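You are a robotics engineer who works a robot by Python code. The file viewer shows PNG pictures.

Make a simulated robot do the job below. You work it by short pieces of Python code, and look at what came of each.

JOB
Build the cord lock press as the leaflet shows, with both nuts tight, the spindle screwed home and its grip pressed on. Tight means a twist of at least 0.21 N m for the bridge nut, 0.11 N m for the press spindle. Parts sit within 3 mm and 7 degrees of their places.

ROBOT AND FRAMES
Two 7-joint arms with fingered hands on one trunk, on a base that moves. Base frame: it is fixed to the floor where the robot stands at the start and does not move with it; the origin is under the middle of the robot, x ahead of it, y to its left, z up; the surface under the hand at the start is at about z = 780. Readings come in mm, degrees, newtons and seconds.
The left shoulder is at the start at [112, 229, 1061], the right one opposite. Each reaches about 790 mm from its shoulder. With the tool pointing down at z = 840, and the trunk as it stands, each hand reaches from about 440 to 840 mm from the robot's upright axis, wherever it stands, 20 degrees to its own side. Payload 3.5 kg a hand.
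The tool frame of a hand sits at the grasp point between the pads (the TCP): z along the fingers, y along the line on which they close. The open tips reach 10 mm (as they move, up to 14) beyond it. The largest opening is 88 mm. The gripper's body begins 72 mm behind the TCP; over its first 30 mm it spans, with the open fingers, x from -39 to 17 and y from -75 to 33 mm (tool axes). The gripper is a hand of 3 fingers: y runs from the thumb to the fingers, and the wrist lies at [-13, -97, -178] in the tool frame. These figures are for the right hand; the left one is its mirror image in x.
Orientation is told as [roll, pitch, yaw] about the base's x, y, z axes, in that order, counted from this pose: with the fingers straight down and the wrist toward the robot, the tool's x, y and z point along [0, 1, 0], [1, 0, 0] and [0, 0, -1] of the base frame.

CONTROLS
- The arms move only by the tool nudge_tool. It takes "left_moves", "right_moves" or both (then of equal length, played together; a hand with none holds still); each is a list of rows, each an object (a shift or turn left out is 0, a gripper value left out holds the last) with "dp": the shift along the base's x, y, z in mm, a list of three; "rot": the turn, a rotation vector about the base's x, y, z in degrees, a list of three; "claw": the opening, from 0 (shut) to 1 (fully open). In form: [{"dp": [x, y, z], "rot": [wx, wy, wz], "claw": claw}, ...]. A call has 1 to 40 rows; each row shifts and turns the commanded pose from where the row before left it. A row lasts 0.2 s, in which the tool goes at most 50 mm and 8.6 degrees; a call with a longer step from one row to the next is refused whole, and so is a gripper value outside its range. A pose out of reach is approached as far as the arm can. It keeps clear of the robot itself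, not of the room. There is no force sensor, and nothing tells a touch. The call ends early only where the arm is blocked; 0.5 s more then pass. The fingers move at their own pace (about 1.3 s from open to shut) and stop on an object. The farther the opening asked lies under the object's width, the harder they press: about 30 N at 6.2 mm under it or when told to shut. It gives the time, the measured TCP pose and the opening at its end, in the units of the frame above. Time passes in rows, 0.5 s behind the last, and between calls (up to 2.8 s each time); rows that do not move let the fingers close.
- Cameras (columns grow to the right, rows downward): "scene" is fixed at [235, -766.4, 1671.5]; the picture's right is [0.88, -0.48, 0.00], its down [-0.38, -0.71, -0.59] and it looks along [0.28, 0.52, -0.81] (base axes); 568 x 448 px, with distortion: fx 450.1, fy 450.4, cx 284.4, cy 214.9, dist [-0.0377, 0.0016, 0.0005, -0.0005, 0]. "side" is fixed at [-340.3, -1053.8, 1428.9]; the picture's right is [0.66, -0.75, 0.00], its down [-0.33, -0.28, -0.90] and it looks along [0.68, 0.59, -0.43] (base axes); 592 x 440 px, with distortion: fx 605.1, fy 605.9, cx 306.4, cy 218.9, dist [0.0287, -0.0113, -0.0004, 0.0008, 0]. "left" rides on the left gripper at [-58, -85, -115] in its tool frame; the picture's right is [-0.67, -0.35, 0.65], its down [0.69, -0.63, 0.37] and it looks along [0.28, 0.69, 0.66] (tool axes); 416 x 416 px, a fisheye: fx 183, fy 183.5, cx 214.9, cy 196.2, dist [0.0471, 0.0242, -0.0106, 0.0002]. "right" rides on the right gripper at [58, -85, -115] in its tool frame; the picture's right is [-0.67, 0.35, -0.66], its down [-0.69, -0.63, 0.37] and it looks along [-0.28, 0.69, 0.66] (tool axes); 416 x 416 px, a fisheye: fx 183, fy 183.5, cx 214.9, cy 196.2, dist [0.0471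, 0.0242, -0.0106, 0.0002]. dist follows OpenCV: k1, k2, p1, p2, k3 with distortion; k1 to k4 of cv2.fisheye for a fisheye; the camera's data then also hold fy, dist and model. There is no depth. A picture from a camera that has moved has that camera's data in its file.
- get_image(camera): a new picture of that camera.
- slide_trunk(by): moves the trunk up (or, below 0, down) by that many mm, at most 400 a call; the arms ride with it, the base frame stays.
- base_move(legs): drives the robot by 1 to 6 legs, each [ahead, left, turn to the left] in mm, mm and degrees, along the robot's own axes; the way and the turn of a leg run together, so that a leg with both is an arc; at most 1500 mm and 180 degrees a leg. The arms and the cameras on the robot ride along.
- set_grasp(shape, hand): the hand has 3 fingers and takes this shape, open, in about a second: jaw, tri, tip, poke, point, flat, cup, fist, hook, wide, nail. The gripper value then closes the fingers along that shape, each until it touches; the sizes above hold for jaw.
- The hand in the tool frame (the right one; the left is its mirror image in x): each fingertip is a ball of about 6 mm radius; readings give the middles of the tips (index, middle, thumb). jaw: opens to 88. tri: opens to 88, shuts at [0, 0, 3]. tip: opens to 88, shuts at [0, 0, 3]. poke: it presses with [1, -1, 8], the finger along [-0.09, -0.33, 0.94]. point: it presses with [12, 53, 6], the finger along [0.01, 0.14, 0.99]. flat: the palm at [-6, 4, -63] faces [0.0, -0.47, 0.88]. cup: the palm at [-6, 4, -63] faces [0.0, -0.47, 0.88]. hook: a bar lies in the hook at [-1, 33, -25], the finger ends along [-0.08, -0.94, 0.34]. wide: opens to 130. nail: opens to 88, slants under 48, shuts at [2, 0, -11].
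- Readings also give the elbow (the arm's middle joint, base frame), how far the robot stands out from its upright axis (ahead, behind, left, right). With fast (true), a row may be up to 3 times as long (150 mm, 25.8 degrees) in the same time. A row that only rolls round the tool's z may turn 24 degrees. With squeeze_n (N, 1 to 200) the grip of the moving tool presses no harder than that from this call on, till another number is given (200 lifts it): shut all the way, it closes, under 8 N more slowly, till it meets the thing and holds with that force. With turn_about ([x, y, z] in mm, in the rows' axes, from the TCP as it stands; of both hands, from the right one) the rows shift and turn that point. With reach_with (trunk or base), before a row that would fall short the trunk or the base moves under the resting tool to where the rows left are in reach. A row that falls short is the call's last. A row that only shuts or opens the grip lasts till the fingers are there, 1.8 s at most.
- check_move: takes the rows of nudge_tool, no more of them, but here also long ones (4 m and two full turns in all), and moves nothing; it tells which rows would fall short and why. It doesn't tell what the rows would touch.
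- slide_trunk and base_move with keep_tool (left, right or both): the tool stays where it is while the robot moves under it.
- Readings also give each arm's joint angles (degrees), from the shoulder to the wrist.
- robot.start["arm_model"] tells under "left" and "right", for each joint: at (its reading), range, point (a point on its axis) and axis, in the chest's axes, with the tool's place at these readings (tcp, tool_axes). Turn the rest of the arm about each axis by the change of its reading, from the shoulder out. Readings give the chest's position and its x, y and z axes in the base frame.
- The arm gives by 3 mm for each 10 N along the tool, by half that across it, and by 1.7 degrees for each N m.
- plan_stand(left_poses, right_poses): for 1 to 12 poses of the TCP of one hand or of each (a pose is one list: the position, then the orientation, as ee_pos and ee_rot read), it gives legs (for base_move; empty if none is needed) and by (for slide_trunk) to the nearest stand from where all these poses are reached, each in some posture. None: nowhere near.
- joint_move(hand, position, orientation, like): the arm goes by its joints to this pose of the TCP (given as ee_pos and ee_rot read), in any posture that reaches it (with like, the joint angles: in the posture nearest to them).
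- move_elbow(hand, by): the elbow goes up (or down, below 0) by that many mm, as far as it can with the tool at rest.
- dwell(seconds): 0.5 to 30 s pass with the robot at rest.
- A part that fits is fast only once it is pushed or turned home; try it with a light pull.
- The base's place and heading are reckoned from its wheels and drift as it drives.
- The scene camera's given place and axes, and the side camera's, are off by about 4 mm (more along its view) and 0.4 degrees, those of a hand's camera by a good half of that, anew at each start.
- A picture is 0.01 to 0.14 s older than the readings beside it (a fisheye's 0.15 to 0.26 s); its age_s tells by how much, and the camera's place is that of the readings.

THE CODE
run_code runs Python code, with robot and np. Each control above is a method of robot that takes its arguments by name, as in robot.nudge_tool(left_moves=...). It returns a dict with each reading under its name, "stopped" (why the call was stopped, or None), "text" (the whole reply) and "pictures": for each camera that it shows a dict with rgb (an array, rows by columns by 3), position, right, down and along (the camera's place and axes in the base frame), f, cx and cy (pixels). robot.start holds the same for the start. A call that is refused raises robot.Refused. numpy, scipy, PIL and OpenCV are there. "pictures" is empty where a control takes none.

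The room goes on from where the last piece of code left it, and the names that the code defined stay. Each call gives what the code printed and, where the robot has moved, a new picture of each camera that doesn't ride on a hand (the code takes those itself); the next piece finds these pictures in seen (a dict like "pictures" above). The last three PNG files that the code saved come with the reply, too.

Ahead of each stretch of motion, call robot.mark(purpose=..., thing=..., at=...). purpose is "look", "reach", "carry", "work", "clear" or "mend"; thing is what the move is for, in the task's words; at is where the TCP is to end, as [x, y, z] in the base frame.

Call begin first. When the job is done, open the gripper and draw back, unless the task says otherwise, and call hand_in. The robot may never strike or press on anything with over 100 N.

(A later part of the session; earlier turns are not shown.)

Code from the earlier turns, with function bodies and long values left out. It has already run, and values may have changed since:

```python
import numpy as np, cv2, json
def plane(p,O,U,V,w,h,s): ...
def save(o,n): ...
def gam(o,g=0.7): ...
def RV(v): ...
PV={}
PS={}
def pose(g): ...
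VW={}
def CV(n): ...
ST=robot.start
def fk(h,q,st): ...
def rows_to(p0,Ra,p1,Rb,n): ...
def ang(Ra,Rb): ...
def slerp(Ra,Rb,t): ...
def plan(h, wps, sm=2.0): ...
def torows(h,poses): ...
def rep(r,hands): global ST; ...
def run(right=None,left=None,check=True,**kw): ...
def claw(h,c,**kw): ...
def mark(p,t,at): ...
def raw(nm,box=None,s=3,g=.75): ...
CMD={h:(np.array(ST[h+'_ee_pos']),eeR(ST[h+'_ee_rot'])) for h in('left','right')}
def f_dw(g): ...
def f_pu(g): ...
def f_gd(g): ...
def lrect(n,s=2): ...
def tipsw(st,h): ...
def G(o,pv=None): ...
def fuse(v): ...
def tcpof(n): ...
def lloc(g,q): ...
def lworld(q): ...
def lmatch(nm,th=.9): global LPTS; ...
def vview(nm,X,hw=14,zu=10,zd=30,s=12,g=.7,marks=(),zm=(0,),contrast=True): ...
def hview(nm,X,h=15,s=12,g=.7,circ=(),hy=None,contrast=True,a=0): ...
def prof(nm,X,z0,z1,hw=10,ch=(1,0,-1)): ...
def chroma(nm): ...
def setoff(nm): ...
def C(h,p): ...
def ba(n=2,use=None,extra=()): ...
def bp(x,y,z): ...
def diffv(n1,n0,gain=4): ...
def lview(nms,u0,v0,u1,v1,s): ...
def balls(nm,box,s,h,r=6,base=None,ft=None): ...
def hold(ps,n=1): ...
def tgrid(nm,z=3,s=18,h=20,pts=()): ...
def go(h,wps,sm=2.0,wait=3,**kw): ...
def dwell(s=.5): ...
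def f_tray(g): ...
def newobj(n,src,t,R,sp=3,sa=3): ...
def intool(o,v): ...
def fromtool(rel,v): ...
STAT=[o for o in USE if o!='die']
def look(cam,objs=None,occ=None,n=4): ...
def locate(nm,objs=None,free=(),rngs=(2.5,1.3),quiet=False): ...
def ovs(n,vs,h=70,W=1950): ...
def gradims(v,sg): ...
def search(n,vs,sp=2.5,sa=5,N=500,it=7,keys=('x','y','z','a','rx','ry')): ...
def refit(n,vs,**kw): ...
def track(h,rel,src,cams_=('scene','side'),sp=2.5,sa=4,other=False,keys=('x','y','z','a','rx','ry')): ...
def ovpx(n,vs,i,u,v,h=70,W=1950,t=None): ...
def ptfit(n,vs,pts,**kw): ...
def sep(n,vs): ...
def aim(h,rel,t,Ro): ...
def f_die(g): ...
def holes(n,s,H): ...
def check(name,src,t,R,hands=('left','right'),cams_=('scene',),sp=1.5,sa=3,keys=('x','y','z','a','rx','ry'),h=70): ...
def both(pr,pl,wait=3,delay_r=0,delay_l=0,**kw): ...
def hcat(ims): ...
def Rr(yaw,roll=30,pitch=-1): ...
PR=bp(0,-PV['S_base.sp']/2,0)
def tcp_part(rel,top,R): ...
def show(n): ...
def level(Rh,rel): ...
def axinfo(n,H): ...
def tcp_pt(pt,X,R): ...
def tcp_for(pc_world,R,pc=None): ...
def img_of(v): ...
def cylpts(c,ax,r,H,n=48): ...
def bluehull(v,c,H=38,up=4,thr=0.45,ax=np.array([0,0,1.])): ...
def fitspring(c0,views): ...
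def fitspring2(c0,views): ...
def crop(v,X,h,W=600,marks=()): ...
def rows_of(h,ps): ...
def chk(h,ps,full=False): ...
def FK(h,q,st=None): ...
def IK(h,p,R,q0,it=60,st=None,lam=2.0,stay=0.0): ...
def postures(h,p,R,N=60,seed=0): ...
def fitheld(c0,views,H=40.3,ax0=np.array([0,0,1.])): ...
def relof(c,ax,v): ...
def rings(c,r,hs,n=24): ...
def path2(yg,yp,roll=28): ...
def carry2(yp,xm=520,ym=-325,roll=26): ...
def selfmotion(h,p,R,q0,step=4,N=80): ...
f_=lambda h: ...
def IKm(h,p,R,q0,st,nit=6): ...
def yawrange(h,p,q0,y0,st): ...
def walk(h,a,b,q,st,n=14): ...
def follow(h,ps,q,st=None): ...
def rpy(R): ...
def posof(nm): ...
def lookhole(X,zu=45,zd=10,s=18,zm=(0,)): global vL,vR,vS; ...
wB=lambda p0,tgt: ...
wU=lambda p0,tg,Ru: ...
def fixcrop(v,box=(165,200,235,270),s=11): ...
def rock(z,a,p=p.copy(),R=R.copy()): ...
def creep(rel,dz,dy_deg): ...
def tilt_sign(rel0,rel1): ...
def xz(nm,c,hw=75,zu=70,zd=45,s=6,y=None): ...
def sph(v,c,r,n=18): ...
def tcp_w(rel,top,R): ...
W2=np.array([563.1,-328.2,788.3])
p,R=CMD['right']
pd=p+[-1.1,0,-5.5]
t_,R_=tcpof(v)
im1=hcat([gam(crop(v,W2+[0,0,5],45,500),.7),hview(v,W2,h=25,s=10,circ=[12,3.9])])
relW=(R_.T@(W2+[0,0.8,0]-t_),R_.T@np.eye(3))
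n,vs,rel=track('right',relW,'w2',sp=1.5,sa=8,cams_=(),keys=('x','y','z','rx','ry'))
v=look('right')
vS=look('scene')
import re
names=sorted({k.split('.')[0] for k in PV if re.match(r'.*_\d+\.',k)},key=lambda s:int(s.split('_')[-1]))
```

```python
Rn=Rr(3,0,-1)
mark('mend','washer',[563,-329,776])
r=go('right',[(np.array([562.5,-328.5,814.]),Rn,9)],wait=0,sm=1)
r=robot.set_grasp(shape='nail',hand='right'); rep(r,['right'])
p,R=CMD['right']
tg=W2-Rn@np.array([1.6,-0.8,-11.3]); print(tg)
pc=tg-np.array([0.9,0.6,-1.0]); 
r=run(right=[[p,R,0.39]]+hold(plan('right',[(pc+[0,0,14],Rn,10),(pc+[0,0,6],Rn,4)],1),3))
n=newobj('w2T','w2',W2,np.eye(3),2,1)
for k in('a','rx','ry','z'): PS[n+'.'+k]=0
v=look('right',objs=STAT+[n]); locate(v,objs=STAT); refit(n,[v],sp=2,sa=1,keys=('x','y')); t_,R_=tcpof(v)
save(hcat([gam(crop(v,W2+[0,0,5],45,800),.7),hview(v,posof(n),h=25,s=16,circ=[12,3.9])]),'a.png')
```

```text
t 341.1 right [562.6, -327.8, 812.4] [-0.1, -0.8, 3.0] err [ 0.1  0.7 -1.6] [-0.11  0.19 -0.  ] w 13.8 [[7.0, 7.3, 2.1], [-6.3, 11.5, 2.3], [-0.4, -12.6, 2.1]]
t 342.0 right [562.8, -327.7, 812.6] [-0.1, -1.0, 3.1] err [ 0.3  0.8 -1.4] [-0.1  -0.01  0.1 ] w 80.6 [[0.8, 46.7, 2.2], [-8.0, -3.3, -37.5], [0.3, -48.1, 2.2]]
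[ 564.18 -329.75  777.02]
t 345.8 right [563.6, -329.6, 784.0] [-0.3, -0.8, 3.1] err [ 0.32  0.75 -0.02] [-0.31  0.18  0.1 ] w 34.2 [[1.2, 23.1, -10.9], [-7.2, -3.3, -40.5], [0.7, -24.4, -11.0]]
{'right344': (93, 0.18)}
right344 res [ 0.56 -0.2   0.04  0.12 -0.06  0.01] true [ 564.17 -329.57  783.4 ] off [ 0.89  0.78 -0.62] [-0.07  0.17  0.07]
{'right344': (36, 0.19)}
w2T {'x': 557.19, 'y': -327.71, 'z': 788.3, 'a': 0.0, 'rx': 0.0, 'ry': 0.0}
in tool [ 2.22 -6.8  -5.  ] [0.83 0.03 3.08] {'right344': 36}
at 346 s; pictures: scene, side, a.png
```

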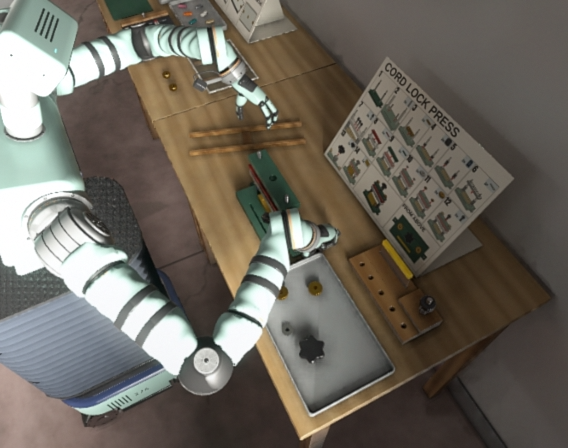

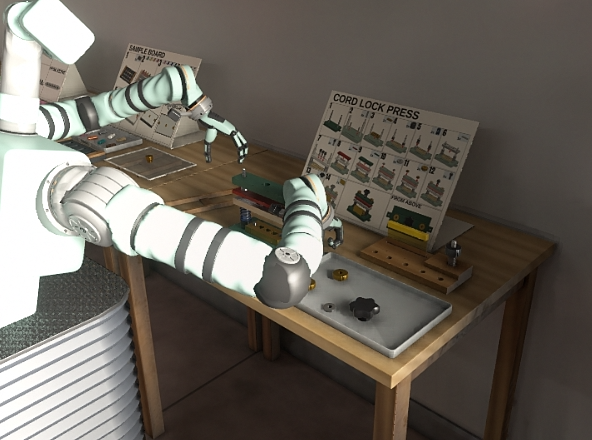

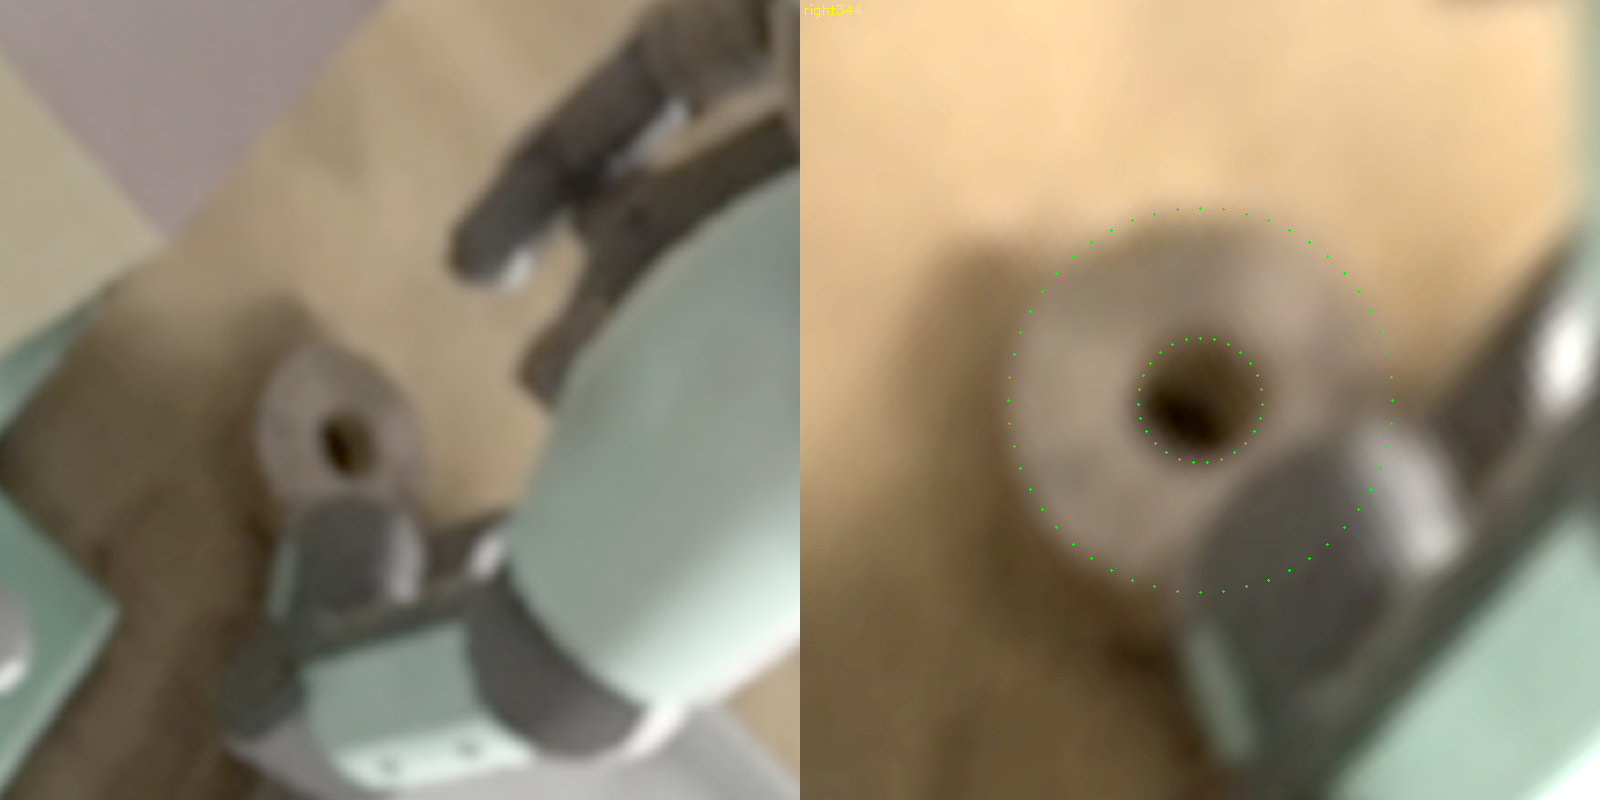

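```python
W2=posof('w2T')
p,R=CMD['right']
tg=W2-R_@np.array([1.6,-0.8,-11.3]); d=tg-t_; print(d)
pa=p+[d[0],d[1],0]; pd=pa+[0,0,775.0-t_[2]]
r=run(right=[[pa,R,None],[pa+[0,0,-4],R,None],[pd,R,None],[pd,R,None],[pd,R,0.0]],squeeze_n=5)
v=look('right'); locate(v); t_,R_=tcpof(v); print(R_.T@(W2-t_))
save(hcat([gam(crop(v,W2+[0,0,2],30,800),.7),hview(v,W2,h=25,s=16,circ=[12,3.9])]),'a.png')
```

```text
[-5.93  0.3  -6.38]
t 347.4 right [558.2, -329.4, 775.4] [-0.2, -0.9, 3.1] err [ 0.85  0.64 -0.22] [-0.21  0.09  0.1 ] w 24.5 [[1.5, 15.7, -10.7], [-7.2, -3.3, -40.5], [0.7, -18.8, -11.0]]
{'right345': (94, 0.25)}
right345 res [ 0.28 -0.15 -0.73  0.14 -0.16  0.11] true [ 558.46 -328.89  774.87] off [ 1.11  1.16 -0.75] [-0.   -0.08  0.22]
[  1.25  -0.95 -13.45]
at 347 s; pictures: scene, side, a.png
```

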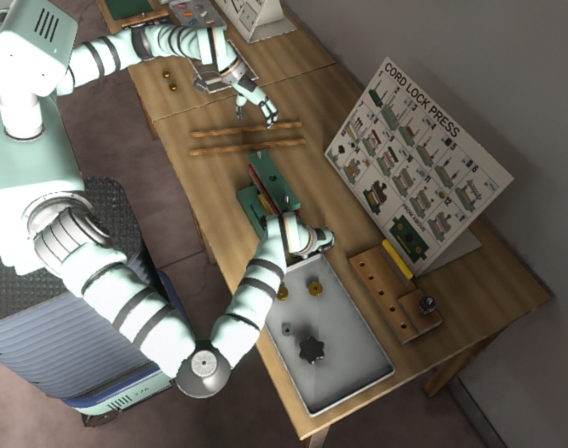

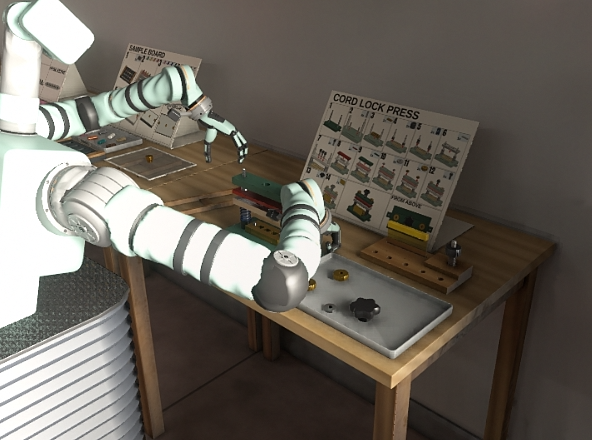

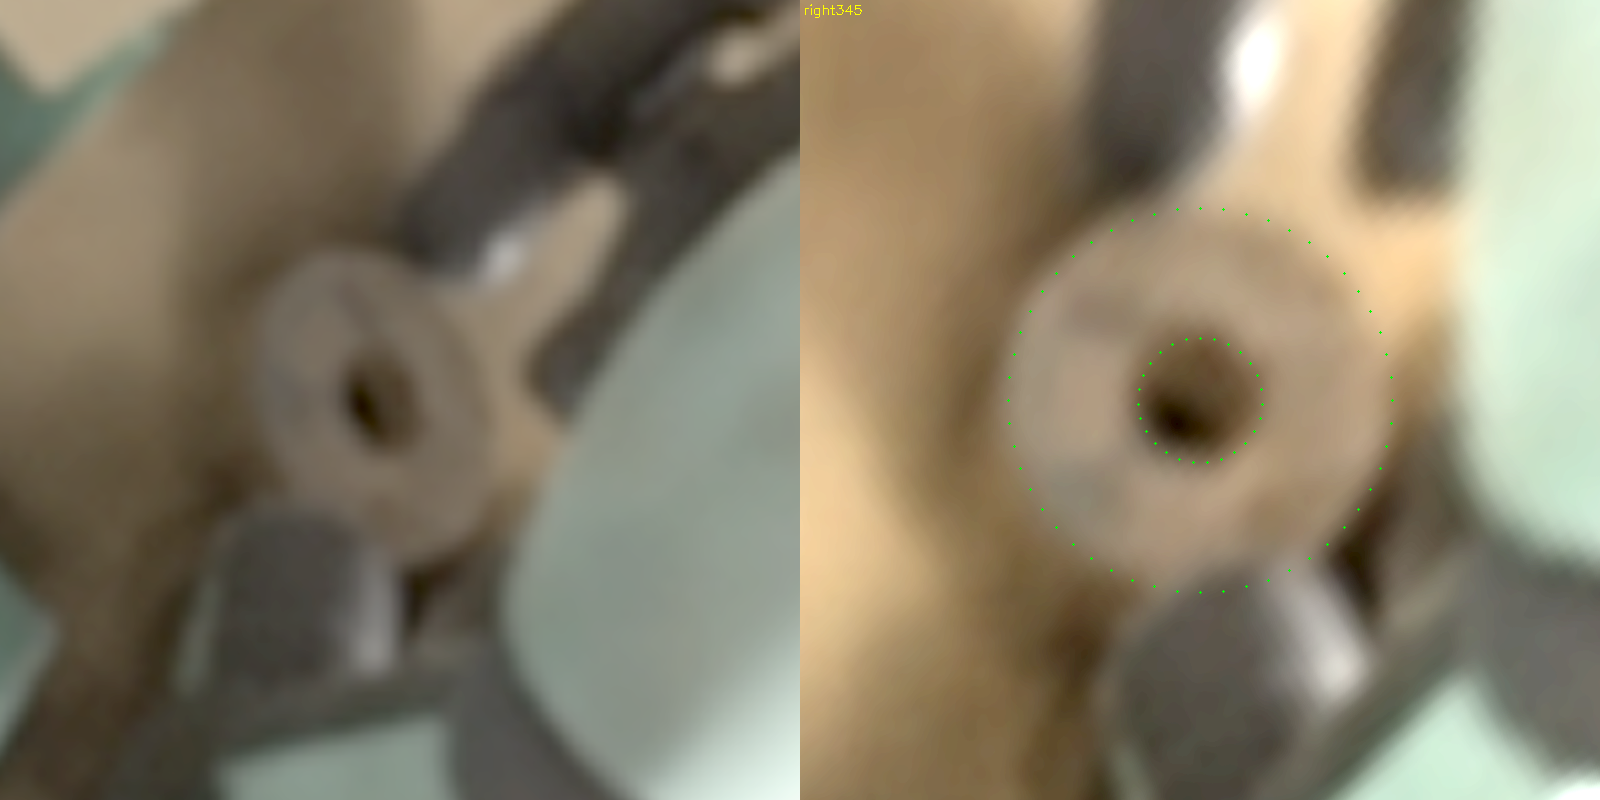

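```python
def fitw(name,t,views,sp=4):
    n=newobj(name,'w2',np.array(t,float),np.eye(3),sp,1)
    for k in('a','rx','ry'): PS[n+'.'+k]=0
    for w in views:
        VW[w]['objs']=[o for o in VW[w]['objs'] if not o.startswith('w2')]+[n]
    refit(n,views,sp=sp,sa=1,keys=('x','y','z')); return n
for z0 in (788.3,784):
    dz=788.3-z0
    n=fitw('wA',[563.1+0.8*dz,-328.2-0.3*dz,z0],['right336','right338','scene333'])
    n2=fitw('wB',[557.2+0.88*dz,-327.7-0.53*dz,z0],['right344','right345'])
save(hcat([ovs('wA',['right336','right338','scene333'],22)]),'a.png')
save(hcat([ovs('wB',['right344','right345'],22)]),'b.png')
```

```text
{'right336': (36, 0.17), 'right338': (38, 0.16), 'scene333': (50, 0.22)}
wA {'x': 563.45, 'y': -328.3, 'z': 787.9, 'a': 0.0, 'rx': 0.0, 'ry': 0.0}
in tool [-2.36  0.01 23.31] [ 1.85 -2.96  9.89] {'right336': 36, 'right338': 38, 'scene333': 50}
{'right344': (36, 0.16), 'right345': (33, 0.12)}
wB {'x': 557.18, 'y': -327.47, 'z': 788.51, 'a': 0.0, 'rx': 0.0, 'ry': 0.0}
in tool [ 2.47 -6.79 -5.21] [0.83 0.03 3.08] {'right344': 36, 'right345': 33}
{'right336': (36, 0.18), 'right338': (38, 0.15), 'scene333': (48, 0.21)}
wA {'x': 563.51, 'y': -328.32, 'z': 787.82, 'a': 0.0, 'rx': 0.0, 'ry': 0.0}
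in tool [-2.39  0.06 23.39] [ 1.85 -2.96  9.89] {'right336': 36, 'right338': 38, 'scene333': 48}
{'right344': (36, 0.17), 'right345': (33, 0.11)}
wB {'x': 557.32, 'y': -327.55, 'z': 788.33, 'a': 0.0, 'rx': 0.0, 'ry': 0.0}
in tool [ 2.38 -6.66 -5.03] [0.83 0.03 3.08] {'right344': 36, 'right345': 33}
at 347 s; pictures: a.png, b.png
```

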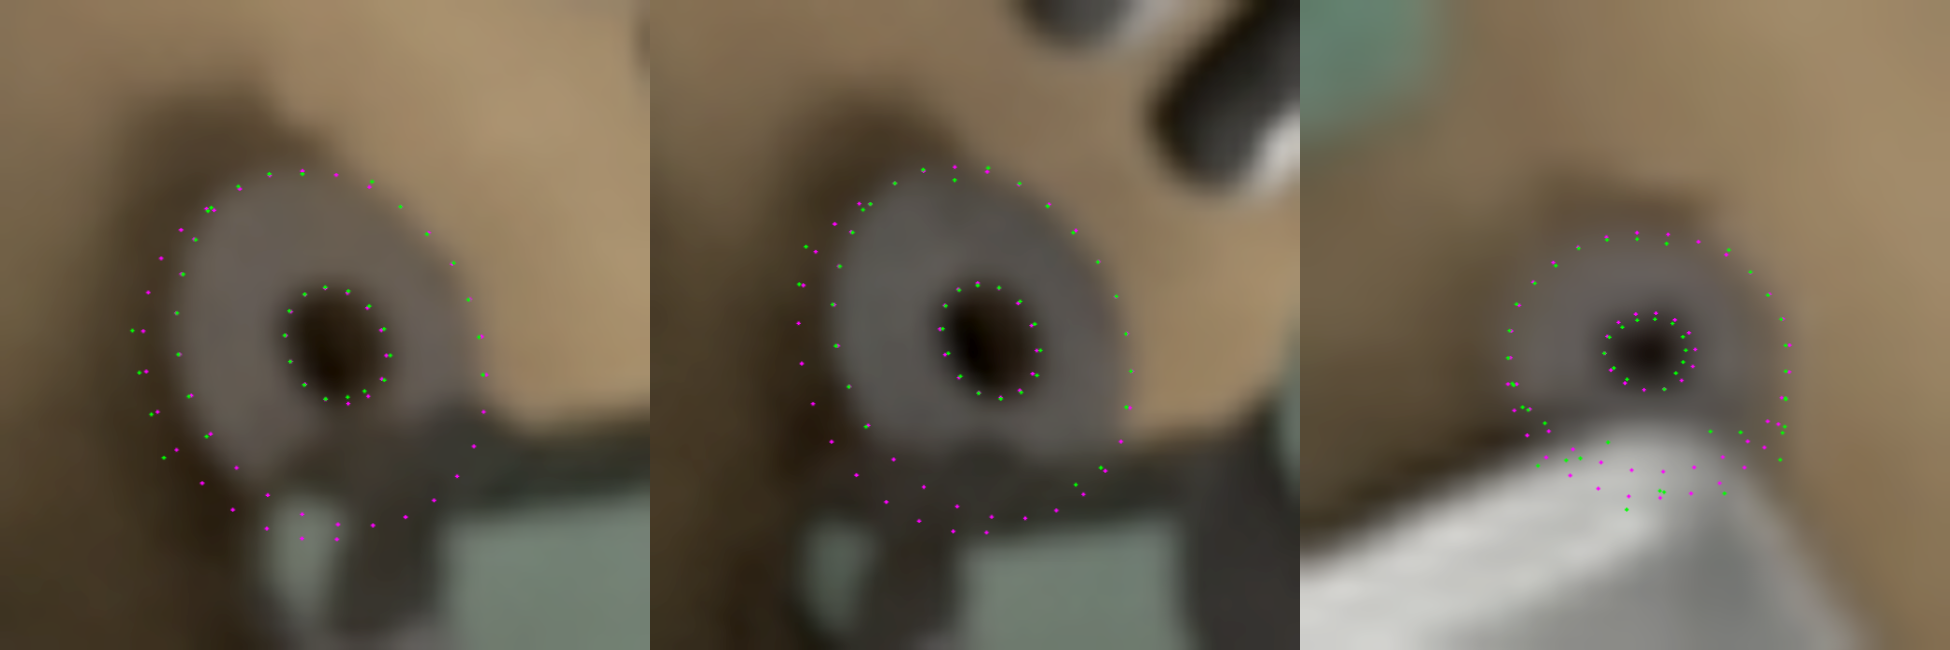

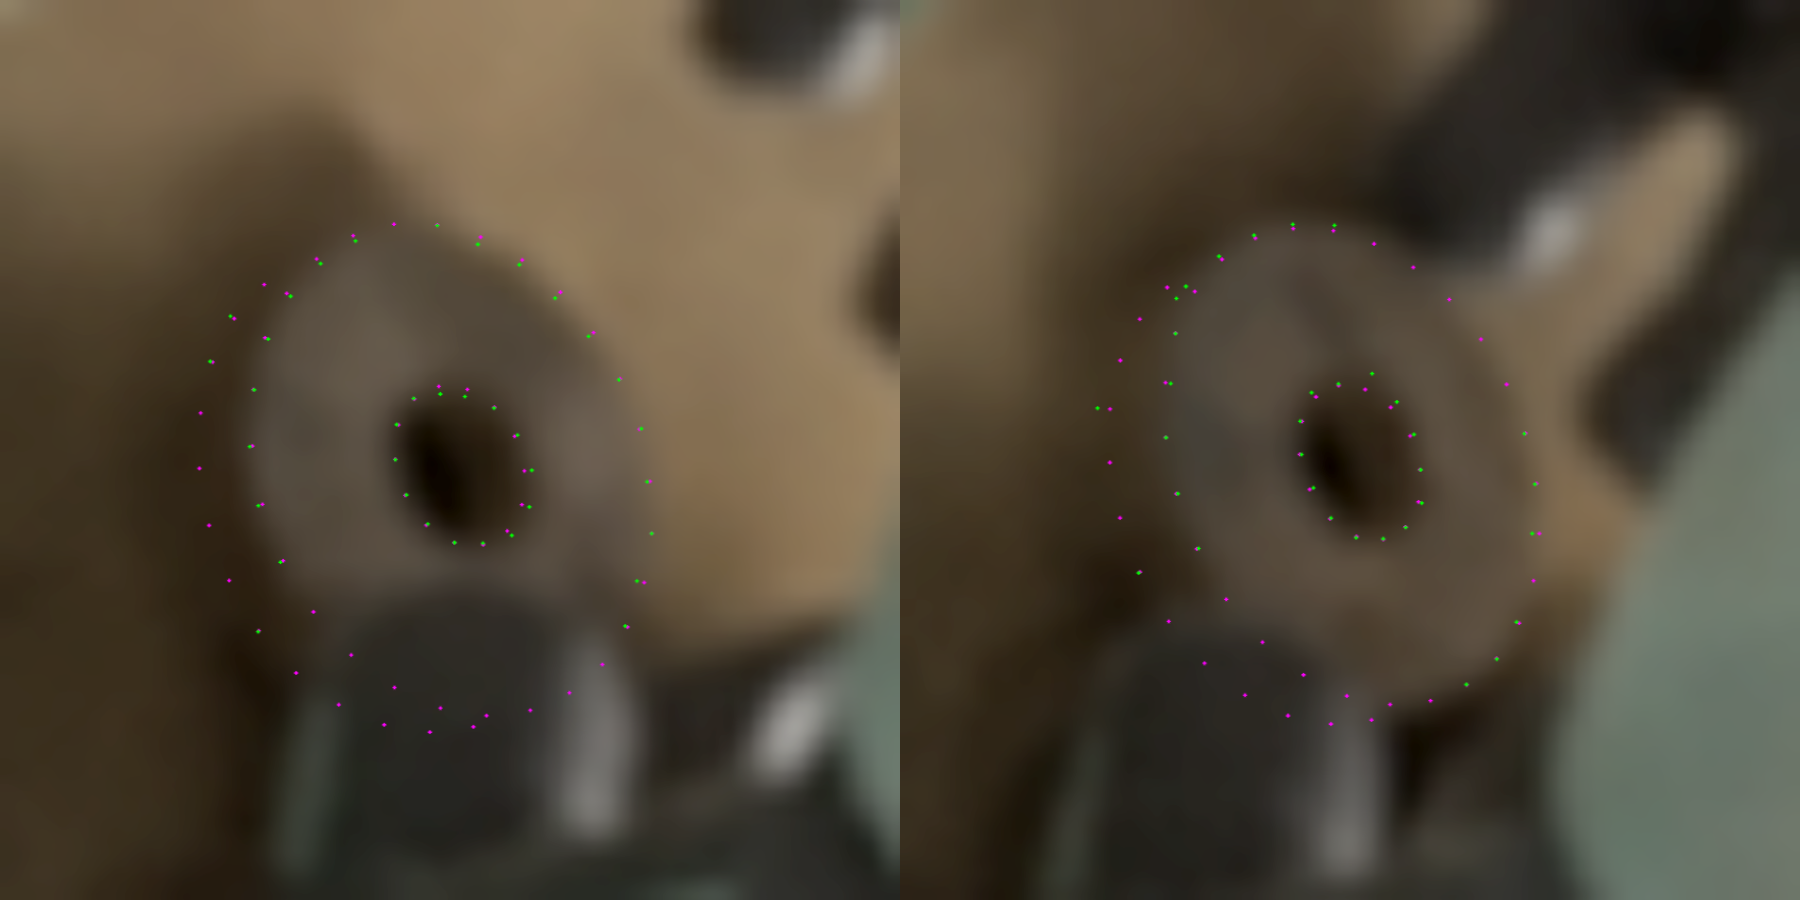

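```python
p,R=CMD['right']
r=run(right=[[p,R,None]]*3)
v=look('right'); locate(v); t_,R_=tcpof(v)
im1=hcat([gam(crop(v,W2+[0,0,2],25,660),.7),hview(v,W2,h=25,s=13.2,circ=[12,3.9])])
relW=(R_.T@(W2-t_),R_.T@np.eye(3))
r=run(right=hold([[p+[0,0,z],R,None] for z in (3,9)],3))
n,vs,rel=track('right',relW,'w2',sp=1.5,sa=8,cams_=(),keys=('x','y','z','rx','ry'))
save(hcat([im1,cv2.resize(gam(ovs(n,vs,25),.7),(660,660))]),'a.png')
```

```text
t 348.4 right [556.9, -330.2, 776.4] [-0.1, -0.9, 3.1] err [-0.45 -0.16  0.78] [-0.11  0.09  0.1 ] w 17.3 [[1.8, 13.9, -9.6], [-7.7, -3.1, -44.5], [2.1, -17.4, -11.2]]
{'right346': (98, 0.45)}
right346 res [ 0.11  0.65 -1.07  0.18 -0.06  0.12] true [ 557.17 -329.04  775.21] off [-0.18  1.01 -0.41] [0.11 0.   0.27]
t 349.5 right [558.3, -330.2, 782.3] [-0.1, -0.9, 3.1] err [ 0.95 -0.16 -2.32] [-0.11  0.09  0.1 ] w 17.3 [[1.8, 13.9, -9.6], [-7.7, -3.1, -44.5], [2.1, -17.4, -11.2]]
{'right347': (102, 0.28)}
right347 res [ 0.07  1.25 -0.41  0.15 -0.2   0.07] true [ 558.66 -329.44  782.09] off [ 1.32  0.61 -2.53] [ 0.06 -0.08  0.18]
{'right347': (31, 0.16)}
w2_347 {'x': 557.64, 'y': -327.91, 'z': 792.7, 'a': -0.09, 'rx': -6.69, 'ry': -3.52}
in tool [  1.59  -0.74 -10.62] [-2.25 -6.87  3.2 ] {'right347': 31}
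at 350 s; pictures: scene, side, a.png
```

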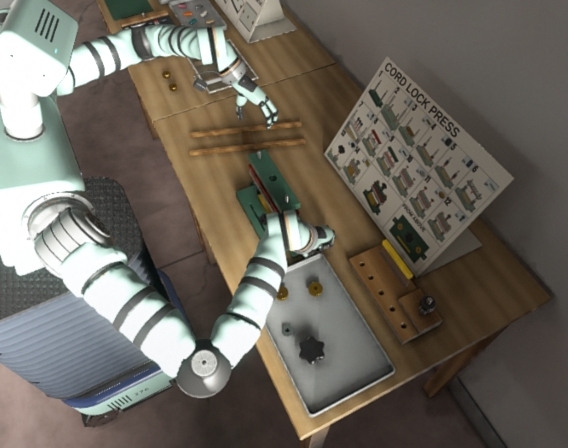

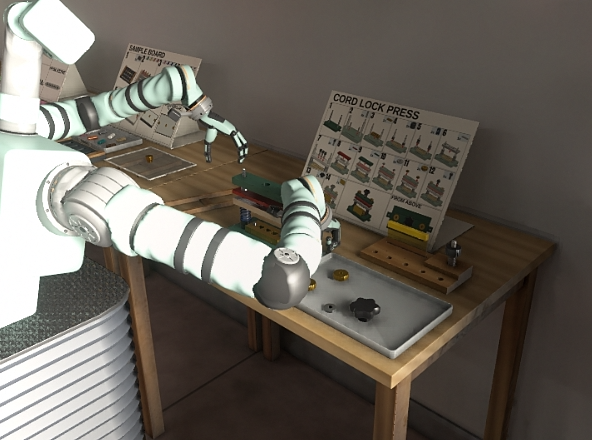

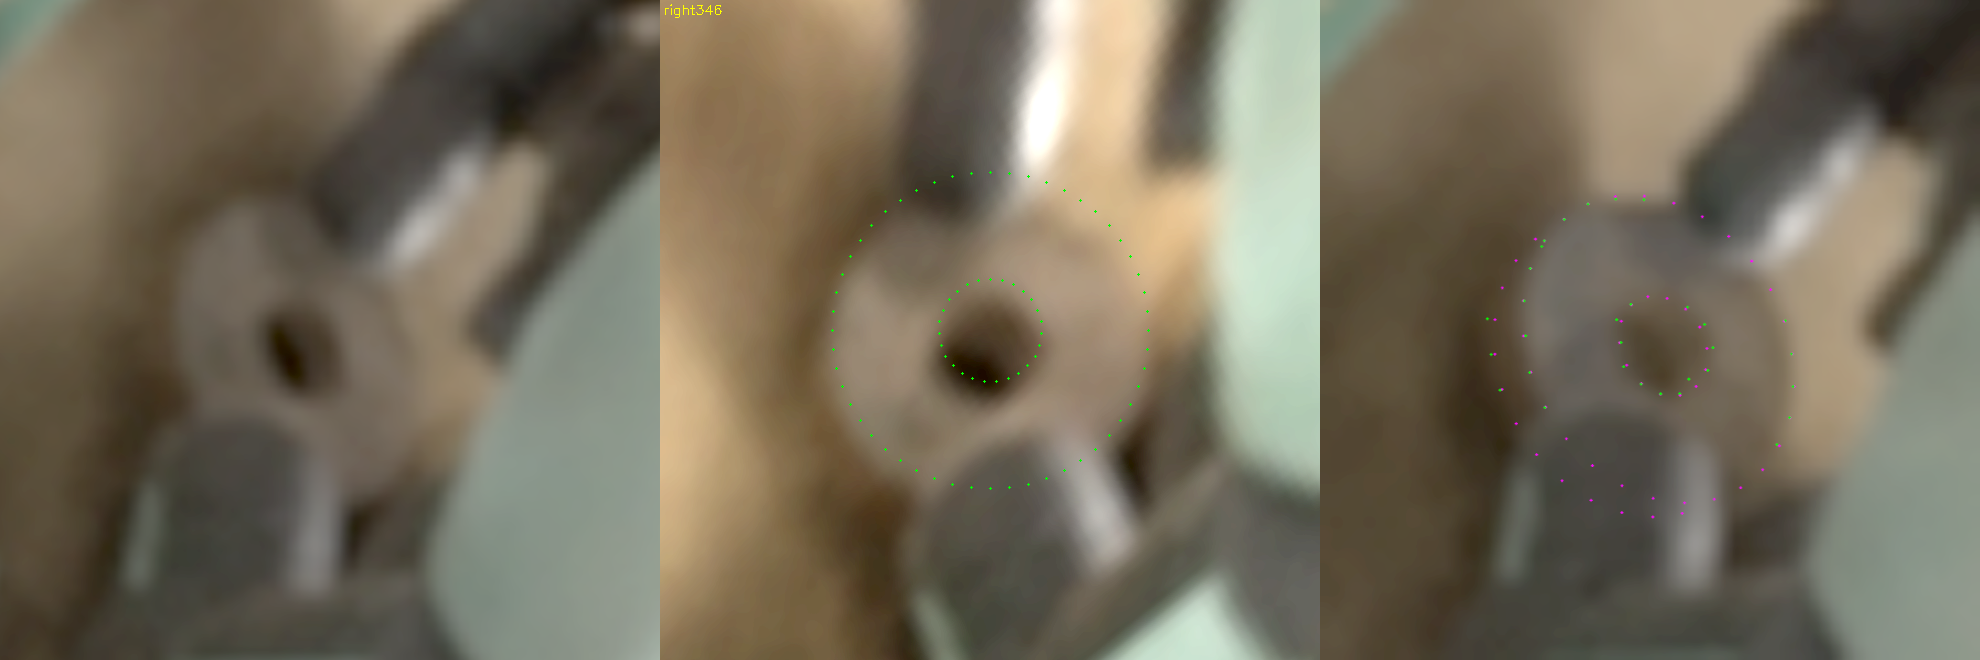

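```python
v0=vs[0]
def toolview(v,c,h=20,s=16,circ=(12,3.9)):
    t,R=tcpof(v); q=CV(v); X=t+R@np.array(c,float)
    o=plane(q,X+R@np.array([h,h,0]),R@[-1,0,0],R@[0,-1,0],2*h,2*h,s)
    o=gam(np.clip(o.astype(float)*255/max(np.percentile(o,99.5),60),0,255),.7).copy()
    for r_ in circ:
        for a in np.linspace(0,2*np.pi,int(16+r_*3),endpoint=False): cv2.circle(o,(int(round((h+r_*np.sin(a))*s)),int(round((h+r_*np.cos(a))*s))),1,(0,255,0),-1)
    cv2.putText(o,v,(3,14),0,.45,(255,255,0),1); return o
r=robot.dwell(seconds=3); rep(r,['right'])
v=look('right'); locate(v)
save(hcat([toolview(w,[1.4,-1.5,-13]) for w in ('right346',v0,v)]),'a.png')
```

```text
t 352.5 right [558.2, -330.2, 782.3] [-0.1, -0.9, 3.1] err [ 0.85 -0.16 -2.32] [-0.11  0.09  0.1 ] w 17.3 [[1.8, 13.9, -9.6], [-7.7, -3.1, -44.5], [2.1, -17.4, -11.2]]
{'right348': (106, 0.29)}
right348 res [ 0.34  1.07 -0.45  0.15 -0.2   0.08] true [ 558.83 -329.63  782.05] off [ 1.48  0.42 -2.57] [ 0.05 -0.08  0.19]
at 353 s; pictures: scene, side, a.png
```

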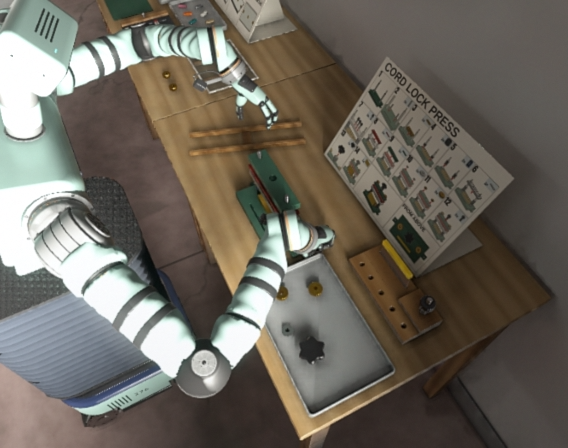

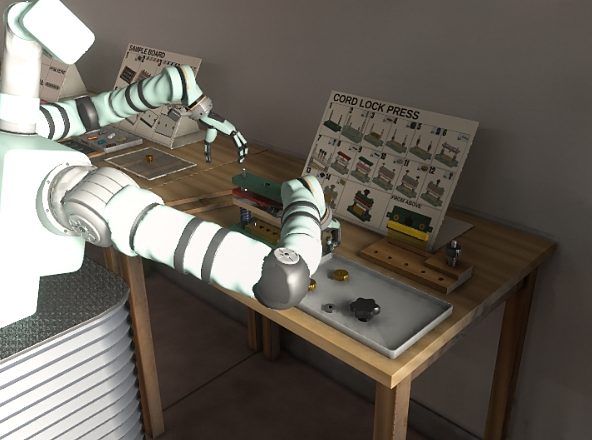

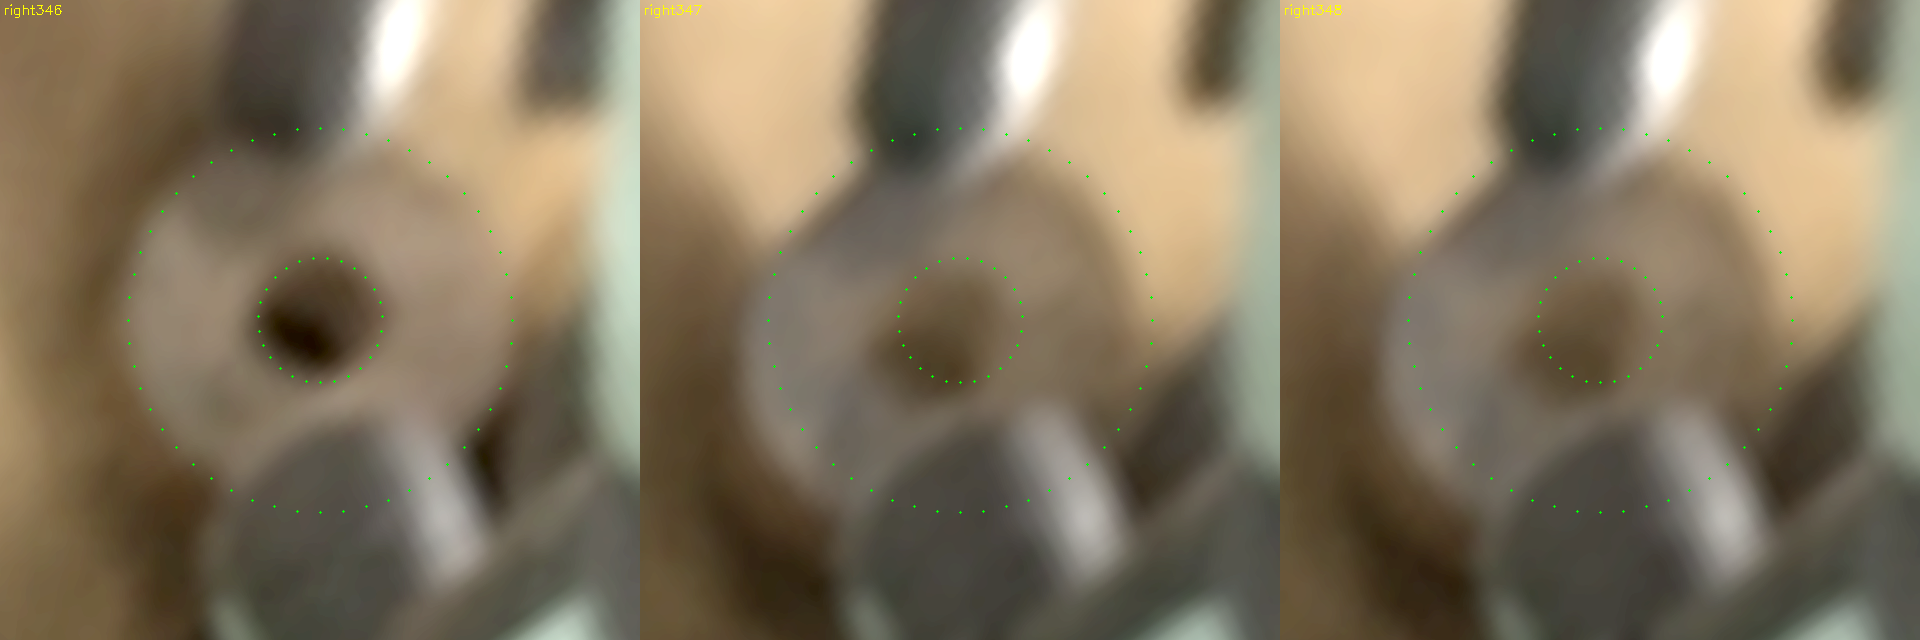

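```python
mark('carry','washer',list(PR+[0,0,120]))
relW=(np.array([1.9,-1.3,-11.0]),R_.T@np.eye(3))
p,R=CMD['right']
Rh=Rr(3,0,-1)
ph=tcp_w(relW,PR+[0,0,142+4.3+5],Rh)-np.array([0.9,0.5,-2.0])
ps=plan('right',[(p+[0,0,16],None,8),(np.array([556,-327,880.]),None,16),(np.array([548,-312,940.]),Rh,16),(ph+[10,-15,6],Rh,14),(ph,Rh,7)],sm=3)
print(len(ps),chk('right',ps))
r=run(right=hold(ps,3))
n,vs,rel=track('right',relW,'w2',sp=1.5,sa=8,keys=('x','y','z','rx','ry'),other=True)
print(posof(n)-PR)
save(ovs(n,vs,25),'a.png')
save(hcat([vview(w,PR+[0,0,142],hw=16,zu=22,zd=20,s=15) for w in vs]),'b.png')
```

```text
20 every row is in reach
t 357.5 right [512.2, -263.7, 944.6] [-0.1, -0.9, 3.1] err [-1.37  0.45 -1.6 ] [-0.11  0.09  0.1 ] w 17.9 [[2.5, 12.8, -11.2], [-7.7, -3.1, -44.5], [2.2, -16.9, -11.8]]
{'right349': (358, 0.19)}
right349 res [ 0.66 -0.73 -0.7   0.01 -0.14 -0.05] true [ 513.74 -264.19  944.59] off [ 0.17 -0.04 -1.61] [-0.07 -0.03  0.01]
{'left352': (466, 0.18)}
left352 res [-0.18  0.65  0.61  0.23 -0.01  0.15] true [562.29  -9.46 927.18] off [-1.71  0.54  2.18] [ 0.21 -0.03  0.23]
{'right349': (24, 0.27), 'left352': (32, 0.33)}
w2_349 {'x': 510.9, 'y': -262.68, 'z': 955.97, 'a': -0.26, 'rx': -15.59, 'ry': -5.37}
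in tool [  1.64  -2.55 -11.43] [ -3.9  -15.7    3.11] {'right349': 24, 'scene350': 0, 'side351': 0, 'left352': 32}
[ -1.98  -0.85 152.09]
at 358 s; pictures: scene, side, a.png, b.png
```

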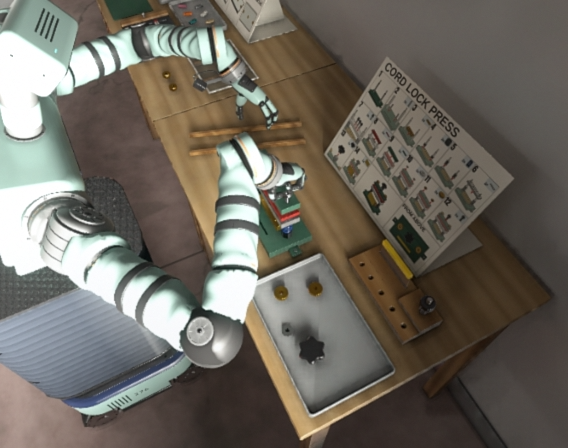

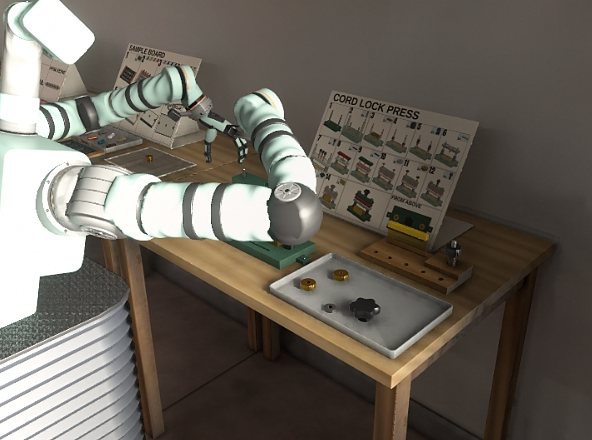

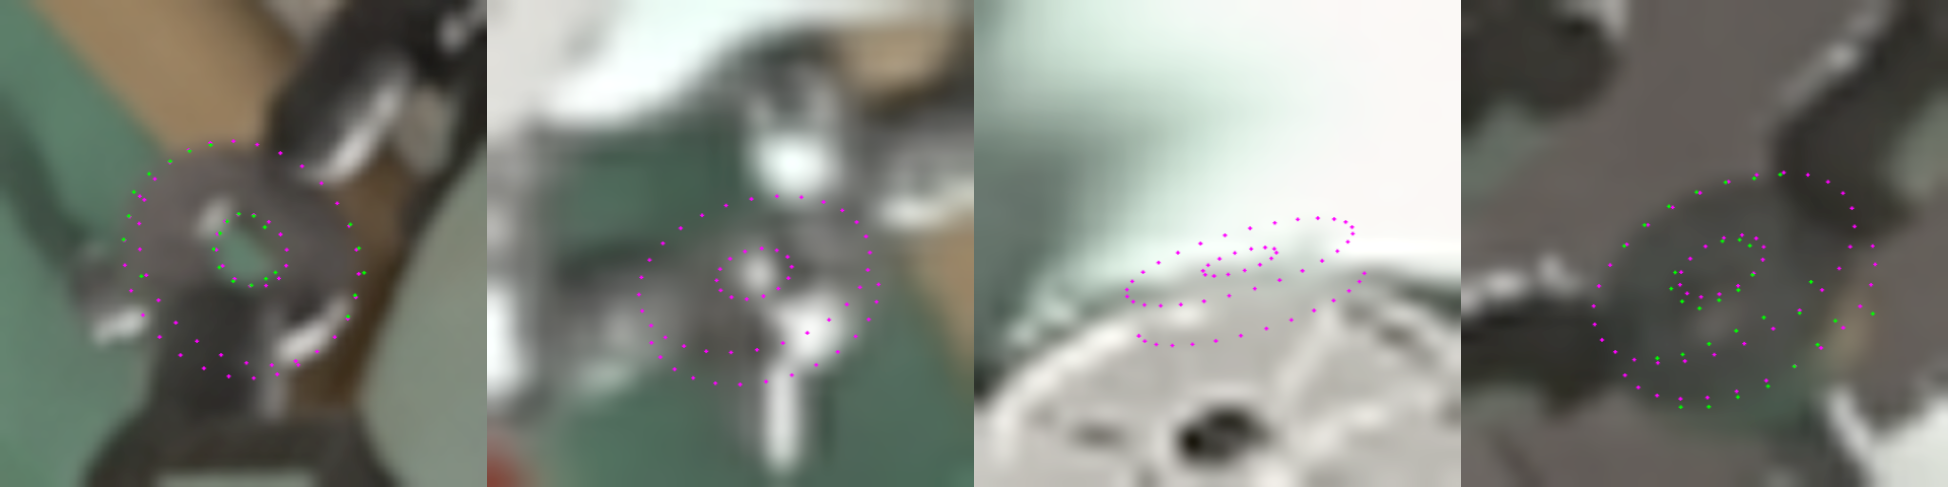

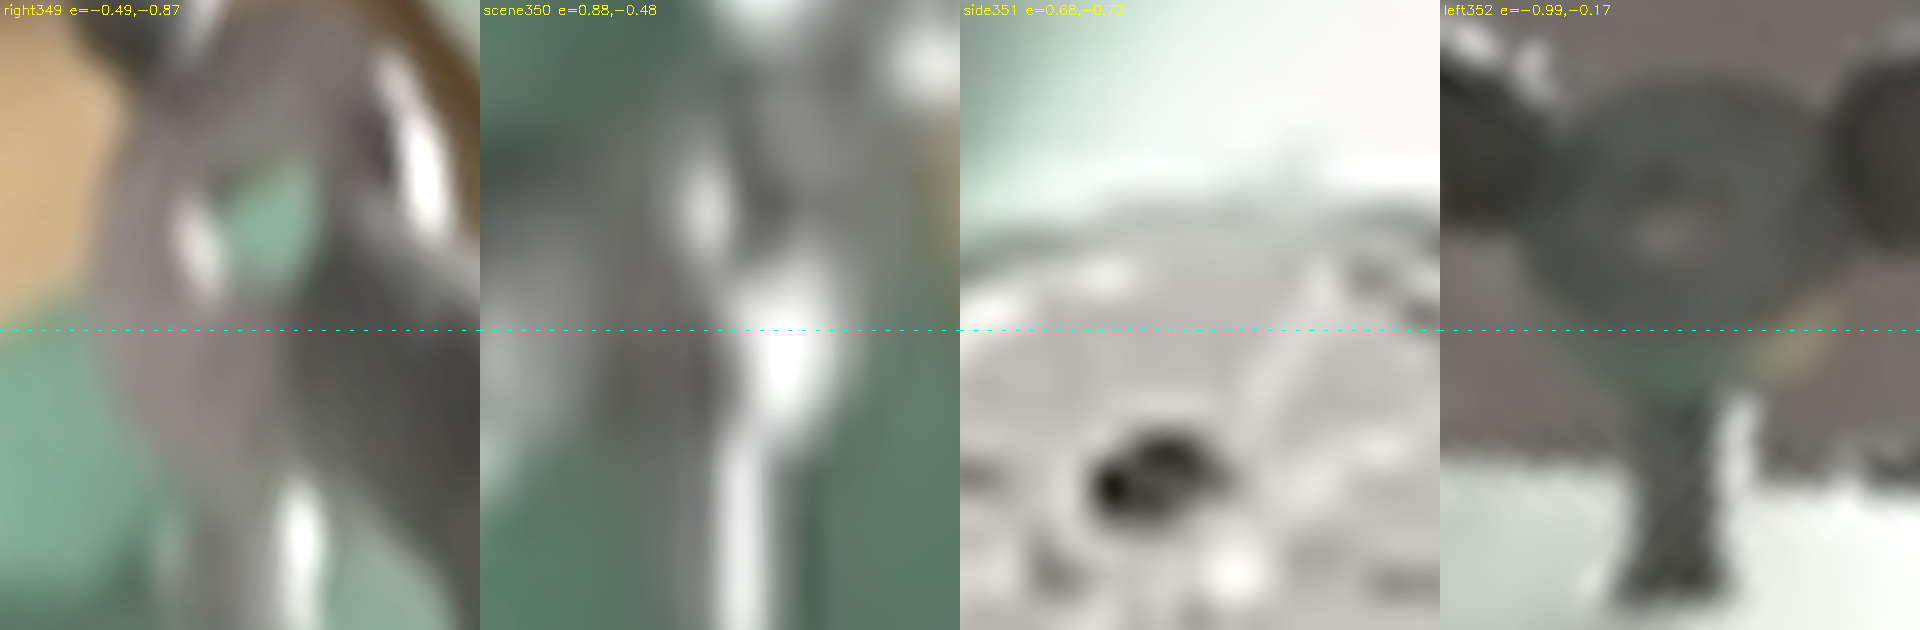

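```python
vR,vS,vD,vL=vs
for rx0 in (-30,-38):
    n=newobj('wC','w2',np.array([511.5,-261.5,955.]),RV(np.array([rx0,-3,0.])),2,12); PS['wC.a']=0
    for w in vs: VW[w]['objs']=[o for o in VW[w]['objs'] if not o.startswith('w2') and o!='wC']+[n]
    rel=refit(n,[vR,vL],sp=2,sa=12,keys=('x','y','z','rx','ry'))
save(gam(ovs(n,[vR,vL,vS],20),.7),'a.png')
```

```text
{'right349': (22, 0.28), 'left352': (36, 0.2)}
wC {'x': 512.44, 'y': -263.46, 'z': 953.65, 'a': 0.77, 'rx': -29.6, 'ry': -1.8}
in tool [ 0.78 -1.09 -9.08] [ -0.22 -29.59   1.93] {'right349': 22, 'left352': 36}
{'right349': (22, 0.29), 'left352': (36, 0.21)}
wC {'x': 512.44, 'y': -263.46, 'z': 953.64, 'a': 0.96, 'rx': -29.72, 'ry': -1.64}
in tool [ 0.78 -1.09 -9.07] [ -0.1  -29.69   1.74] {'right349': 22, 'left352': 36}
at 358 s; pictures: a.png
```

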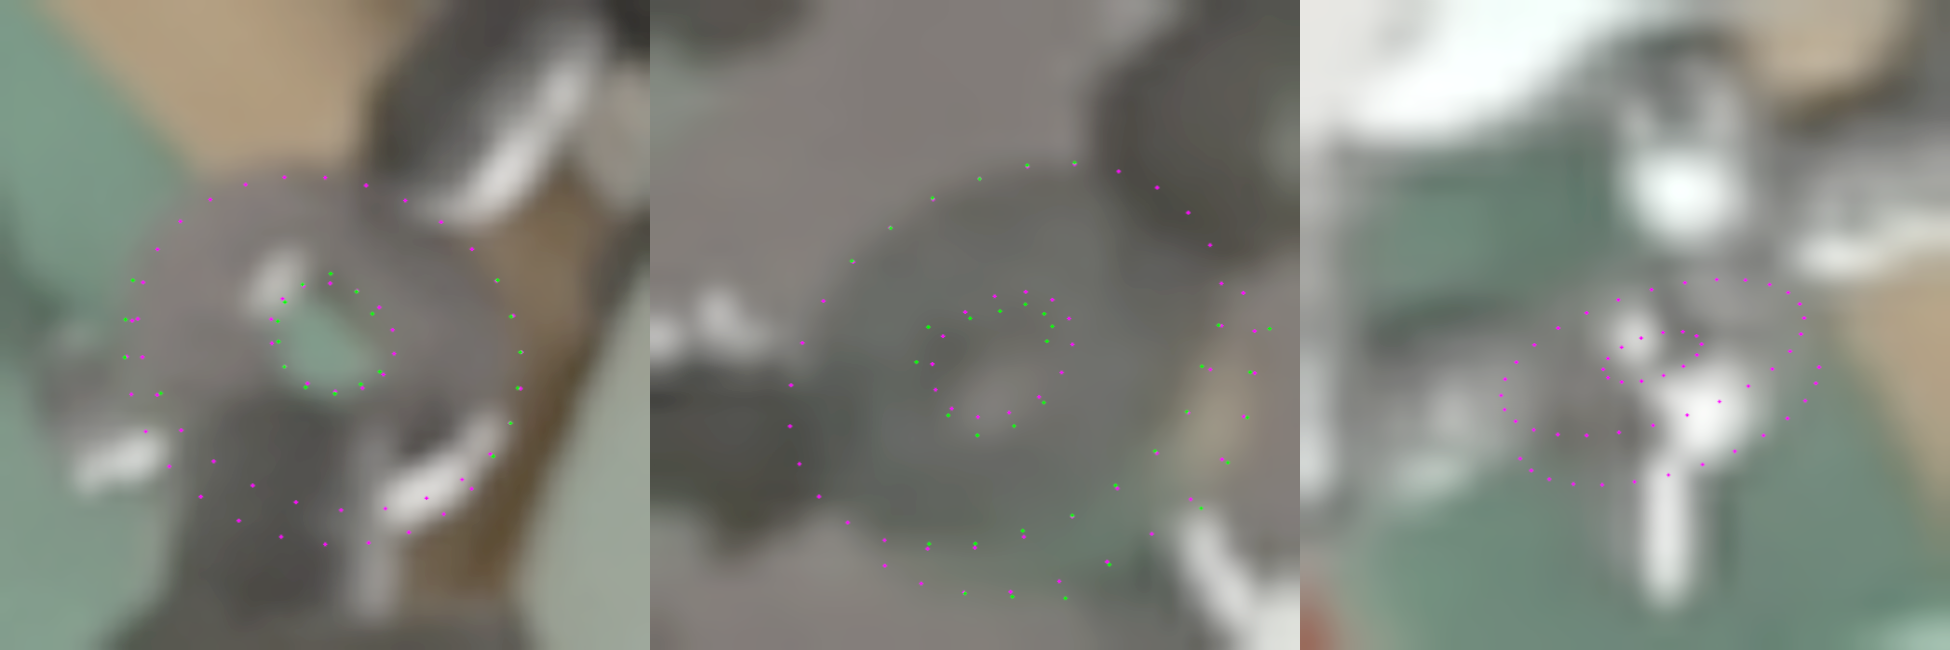

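```python
p,R=CMD['right']
ps=[[p+np.array(d),R,None] for d in ([-0.85,1.3,0],[-0.85,1.3,-1.5],[-0.85,1.3,-2.7],[-0.85,1.4,-3.8])]
r=run(right=hold(ps,3))
def wlook(PP,z0,rx0,name='wC'):
    global vR,vL,vS
    vR=look('right'); VW[vR]['occ']=VW[vR]['occ']+[name]; locate(vR); VW[vR]['occ'].remove(name)
    vL=look('left'); locate(vL,quiet=True); vS=look('scene')
    n=newobj(name,'w2',np.array([PP[0],PP[1],z0]),RV(np.array([rx0,0,0.])),2,12); PS[name+'.a']=0
    for w in (vR,vL): VW[w]['objs']=VW[w]['objs']+[n]
    rel=refit(n,[vR,vL],sp=2,sa=12,keys=('x','y','z','rx','ry'))
    t,Rm=pose(G(n)); print('mid centre rel. stud top',t-2.15*Rm[:,2]-PP-[0,0,142])
    save(gam(ovs(n,[vR,vL,vS],20),.7),'a.png')
    save(hcat([vview(w,PP+[0,0,142],hw=18,zu=22,zd=20,s=16) for w in (vR,vL,vS)]),'b.png')
    return rel
rel=wlook(PR,950.5,-15)
```

```text
t 359.0 right [512.4, -262.0, 941.6] [-0.1, -0.9, 3.1] err [-0.32  0.75 -0.8 ] [-0.11  0.09  0.1 ] w 18.1 [[2.5, 12.8, -11.2], [-7.7, -3.1, -44.5], [2.2, -16.9, -11.8]]
{'right353': (373, 0.24)}
right353 res [-0.2  -0.3  -1.04 -0.04 -0.18 -0.12] true [ 513.06 -261.75  940.81] off [ 0.34  1.   -1.59] [-0.09 -0.08 -0.01]
true [562.31  -9.45 927.21] off [-1.69  0.55  2.21] [ 0.21 -0.02  0.22]
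{'right353': (28, 0.36), 'left354': (32, 0.41)}
wC {'x': 513.31, 'y': -261.78, 'z': 946.75, 'a': 0.0, 'rx': -15.16, 'ry': -29.15}
in tool [-0.05  0.37 -5.93] [-27.67 -15.84   2.78] {'right353': 28, 'left354': 32}
mid centre rel. stud top [ 1.47 -0.49 -0.94]
at 359 s; pictures: scene, side, a.png, b.png
```

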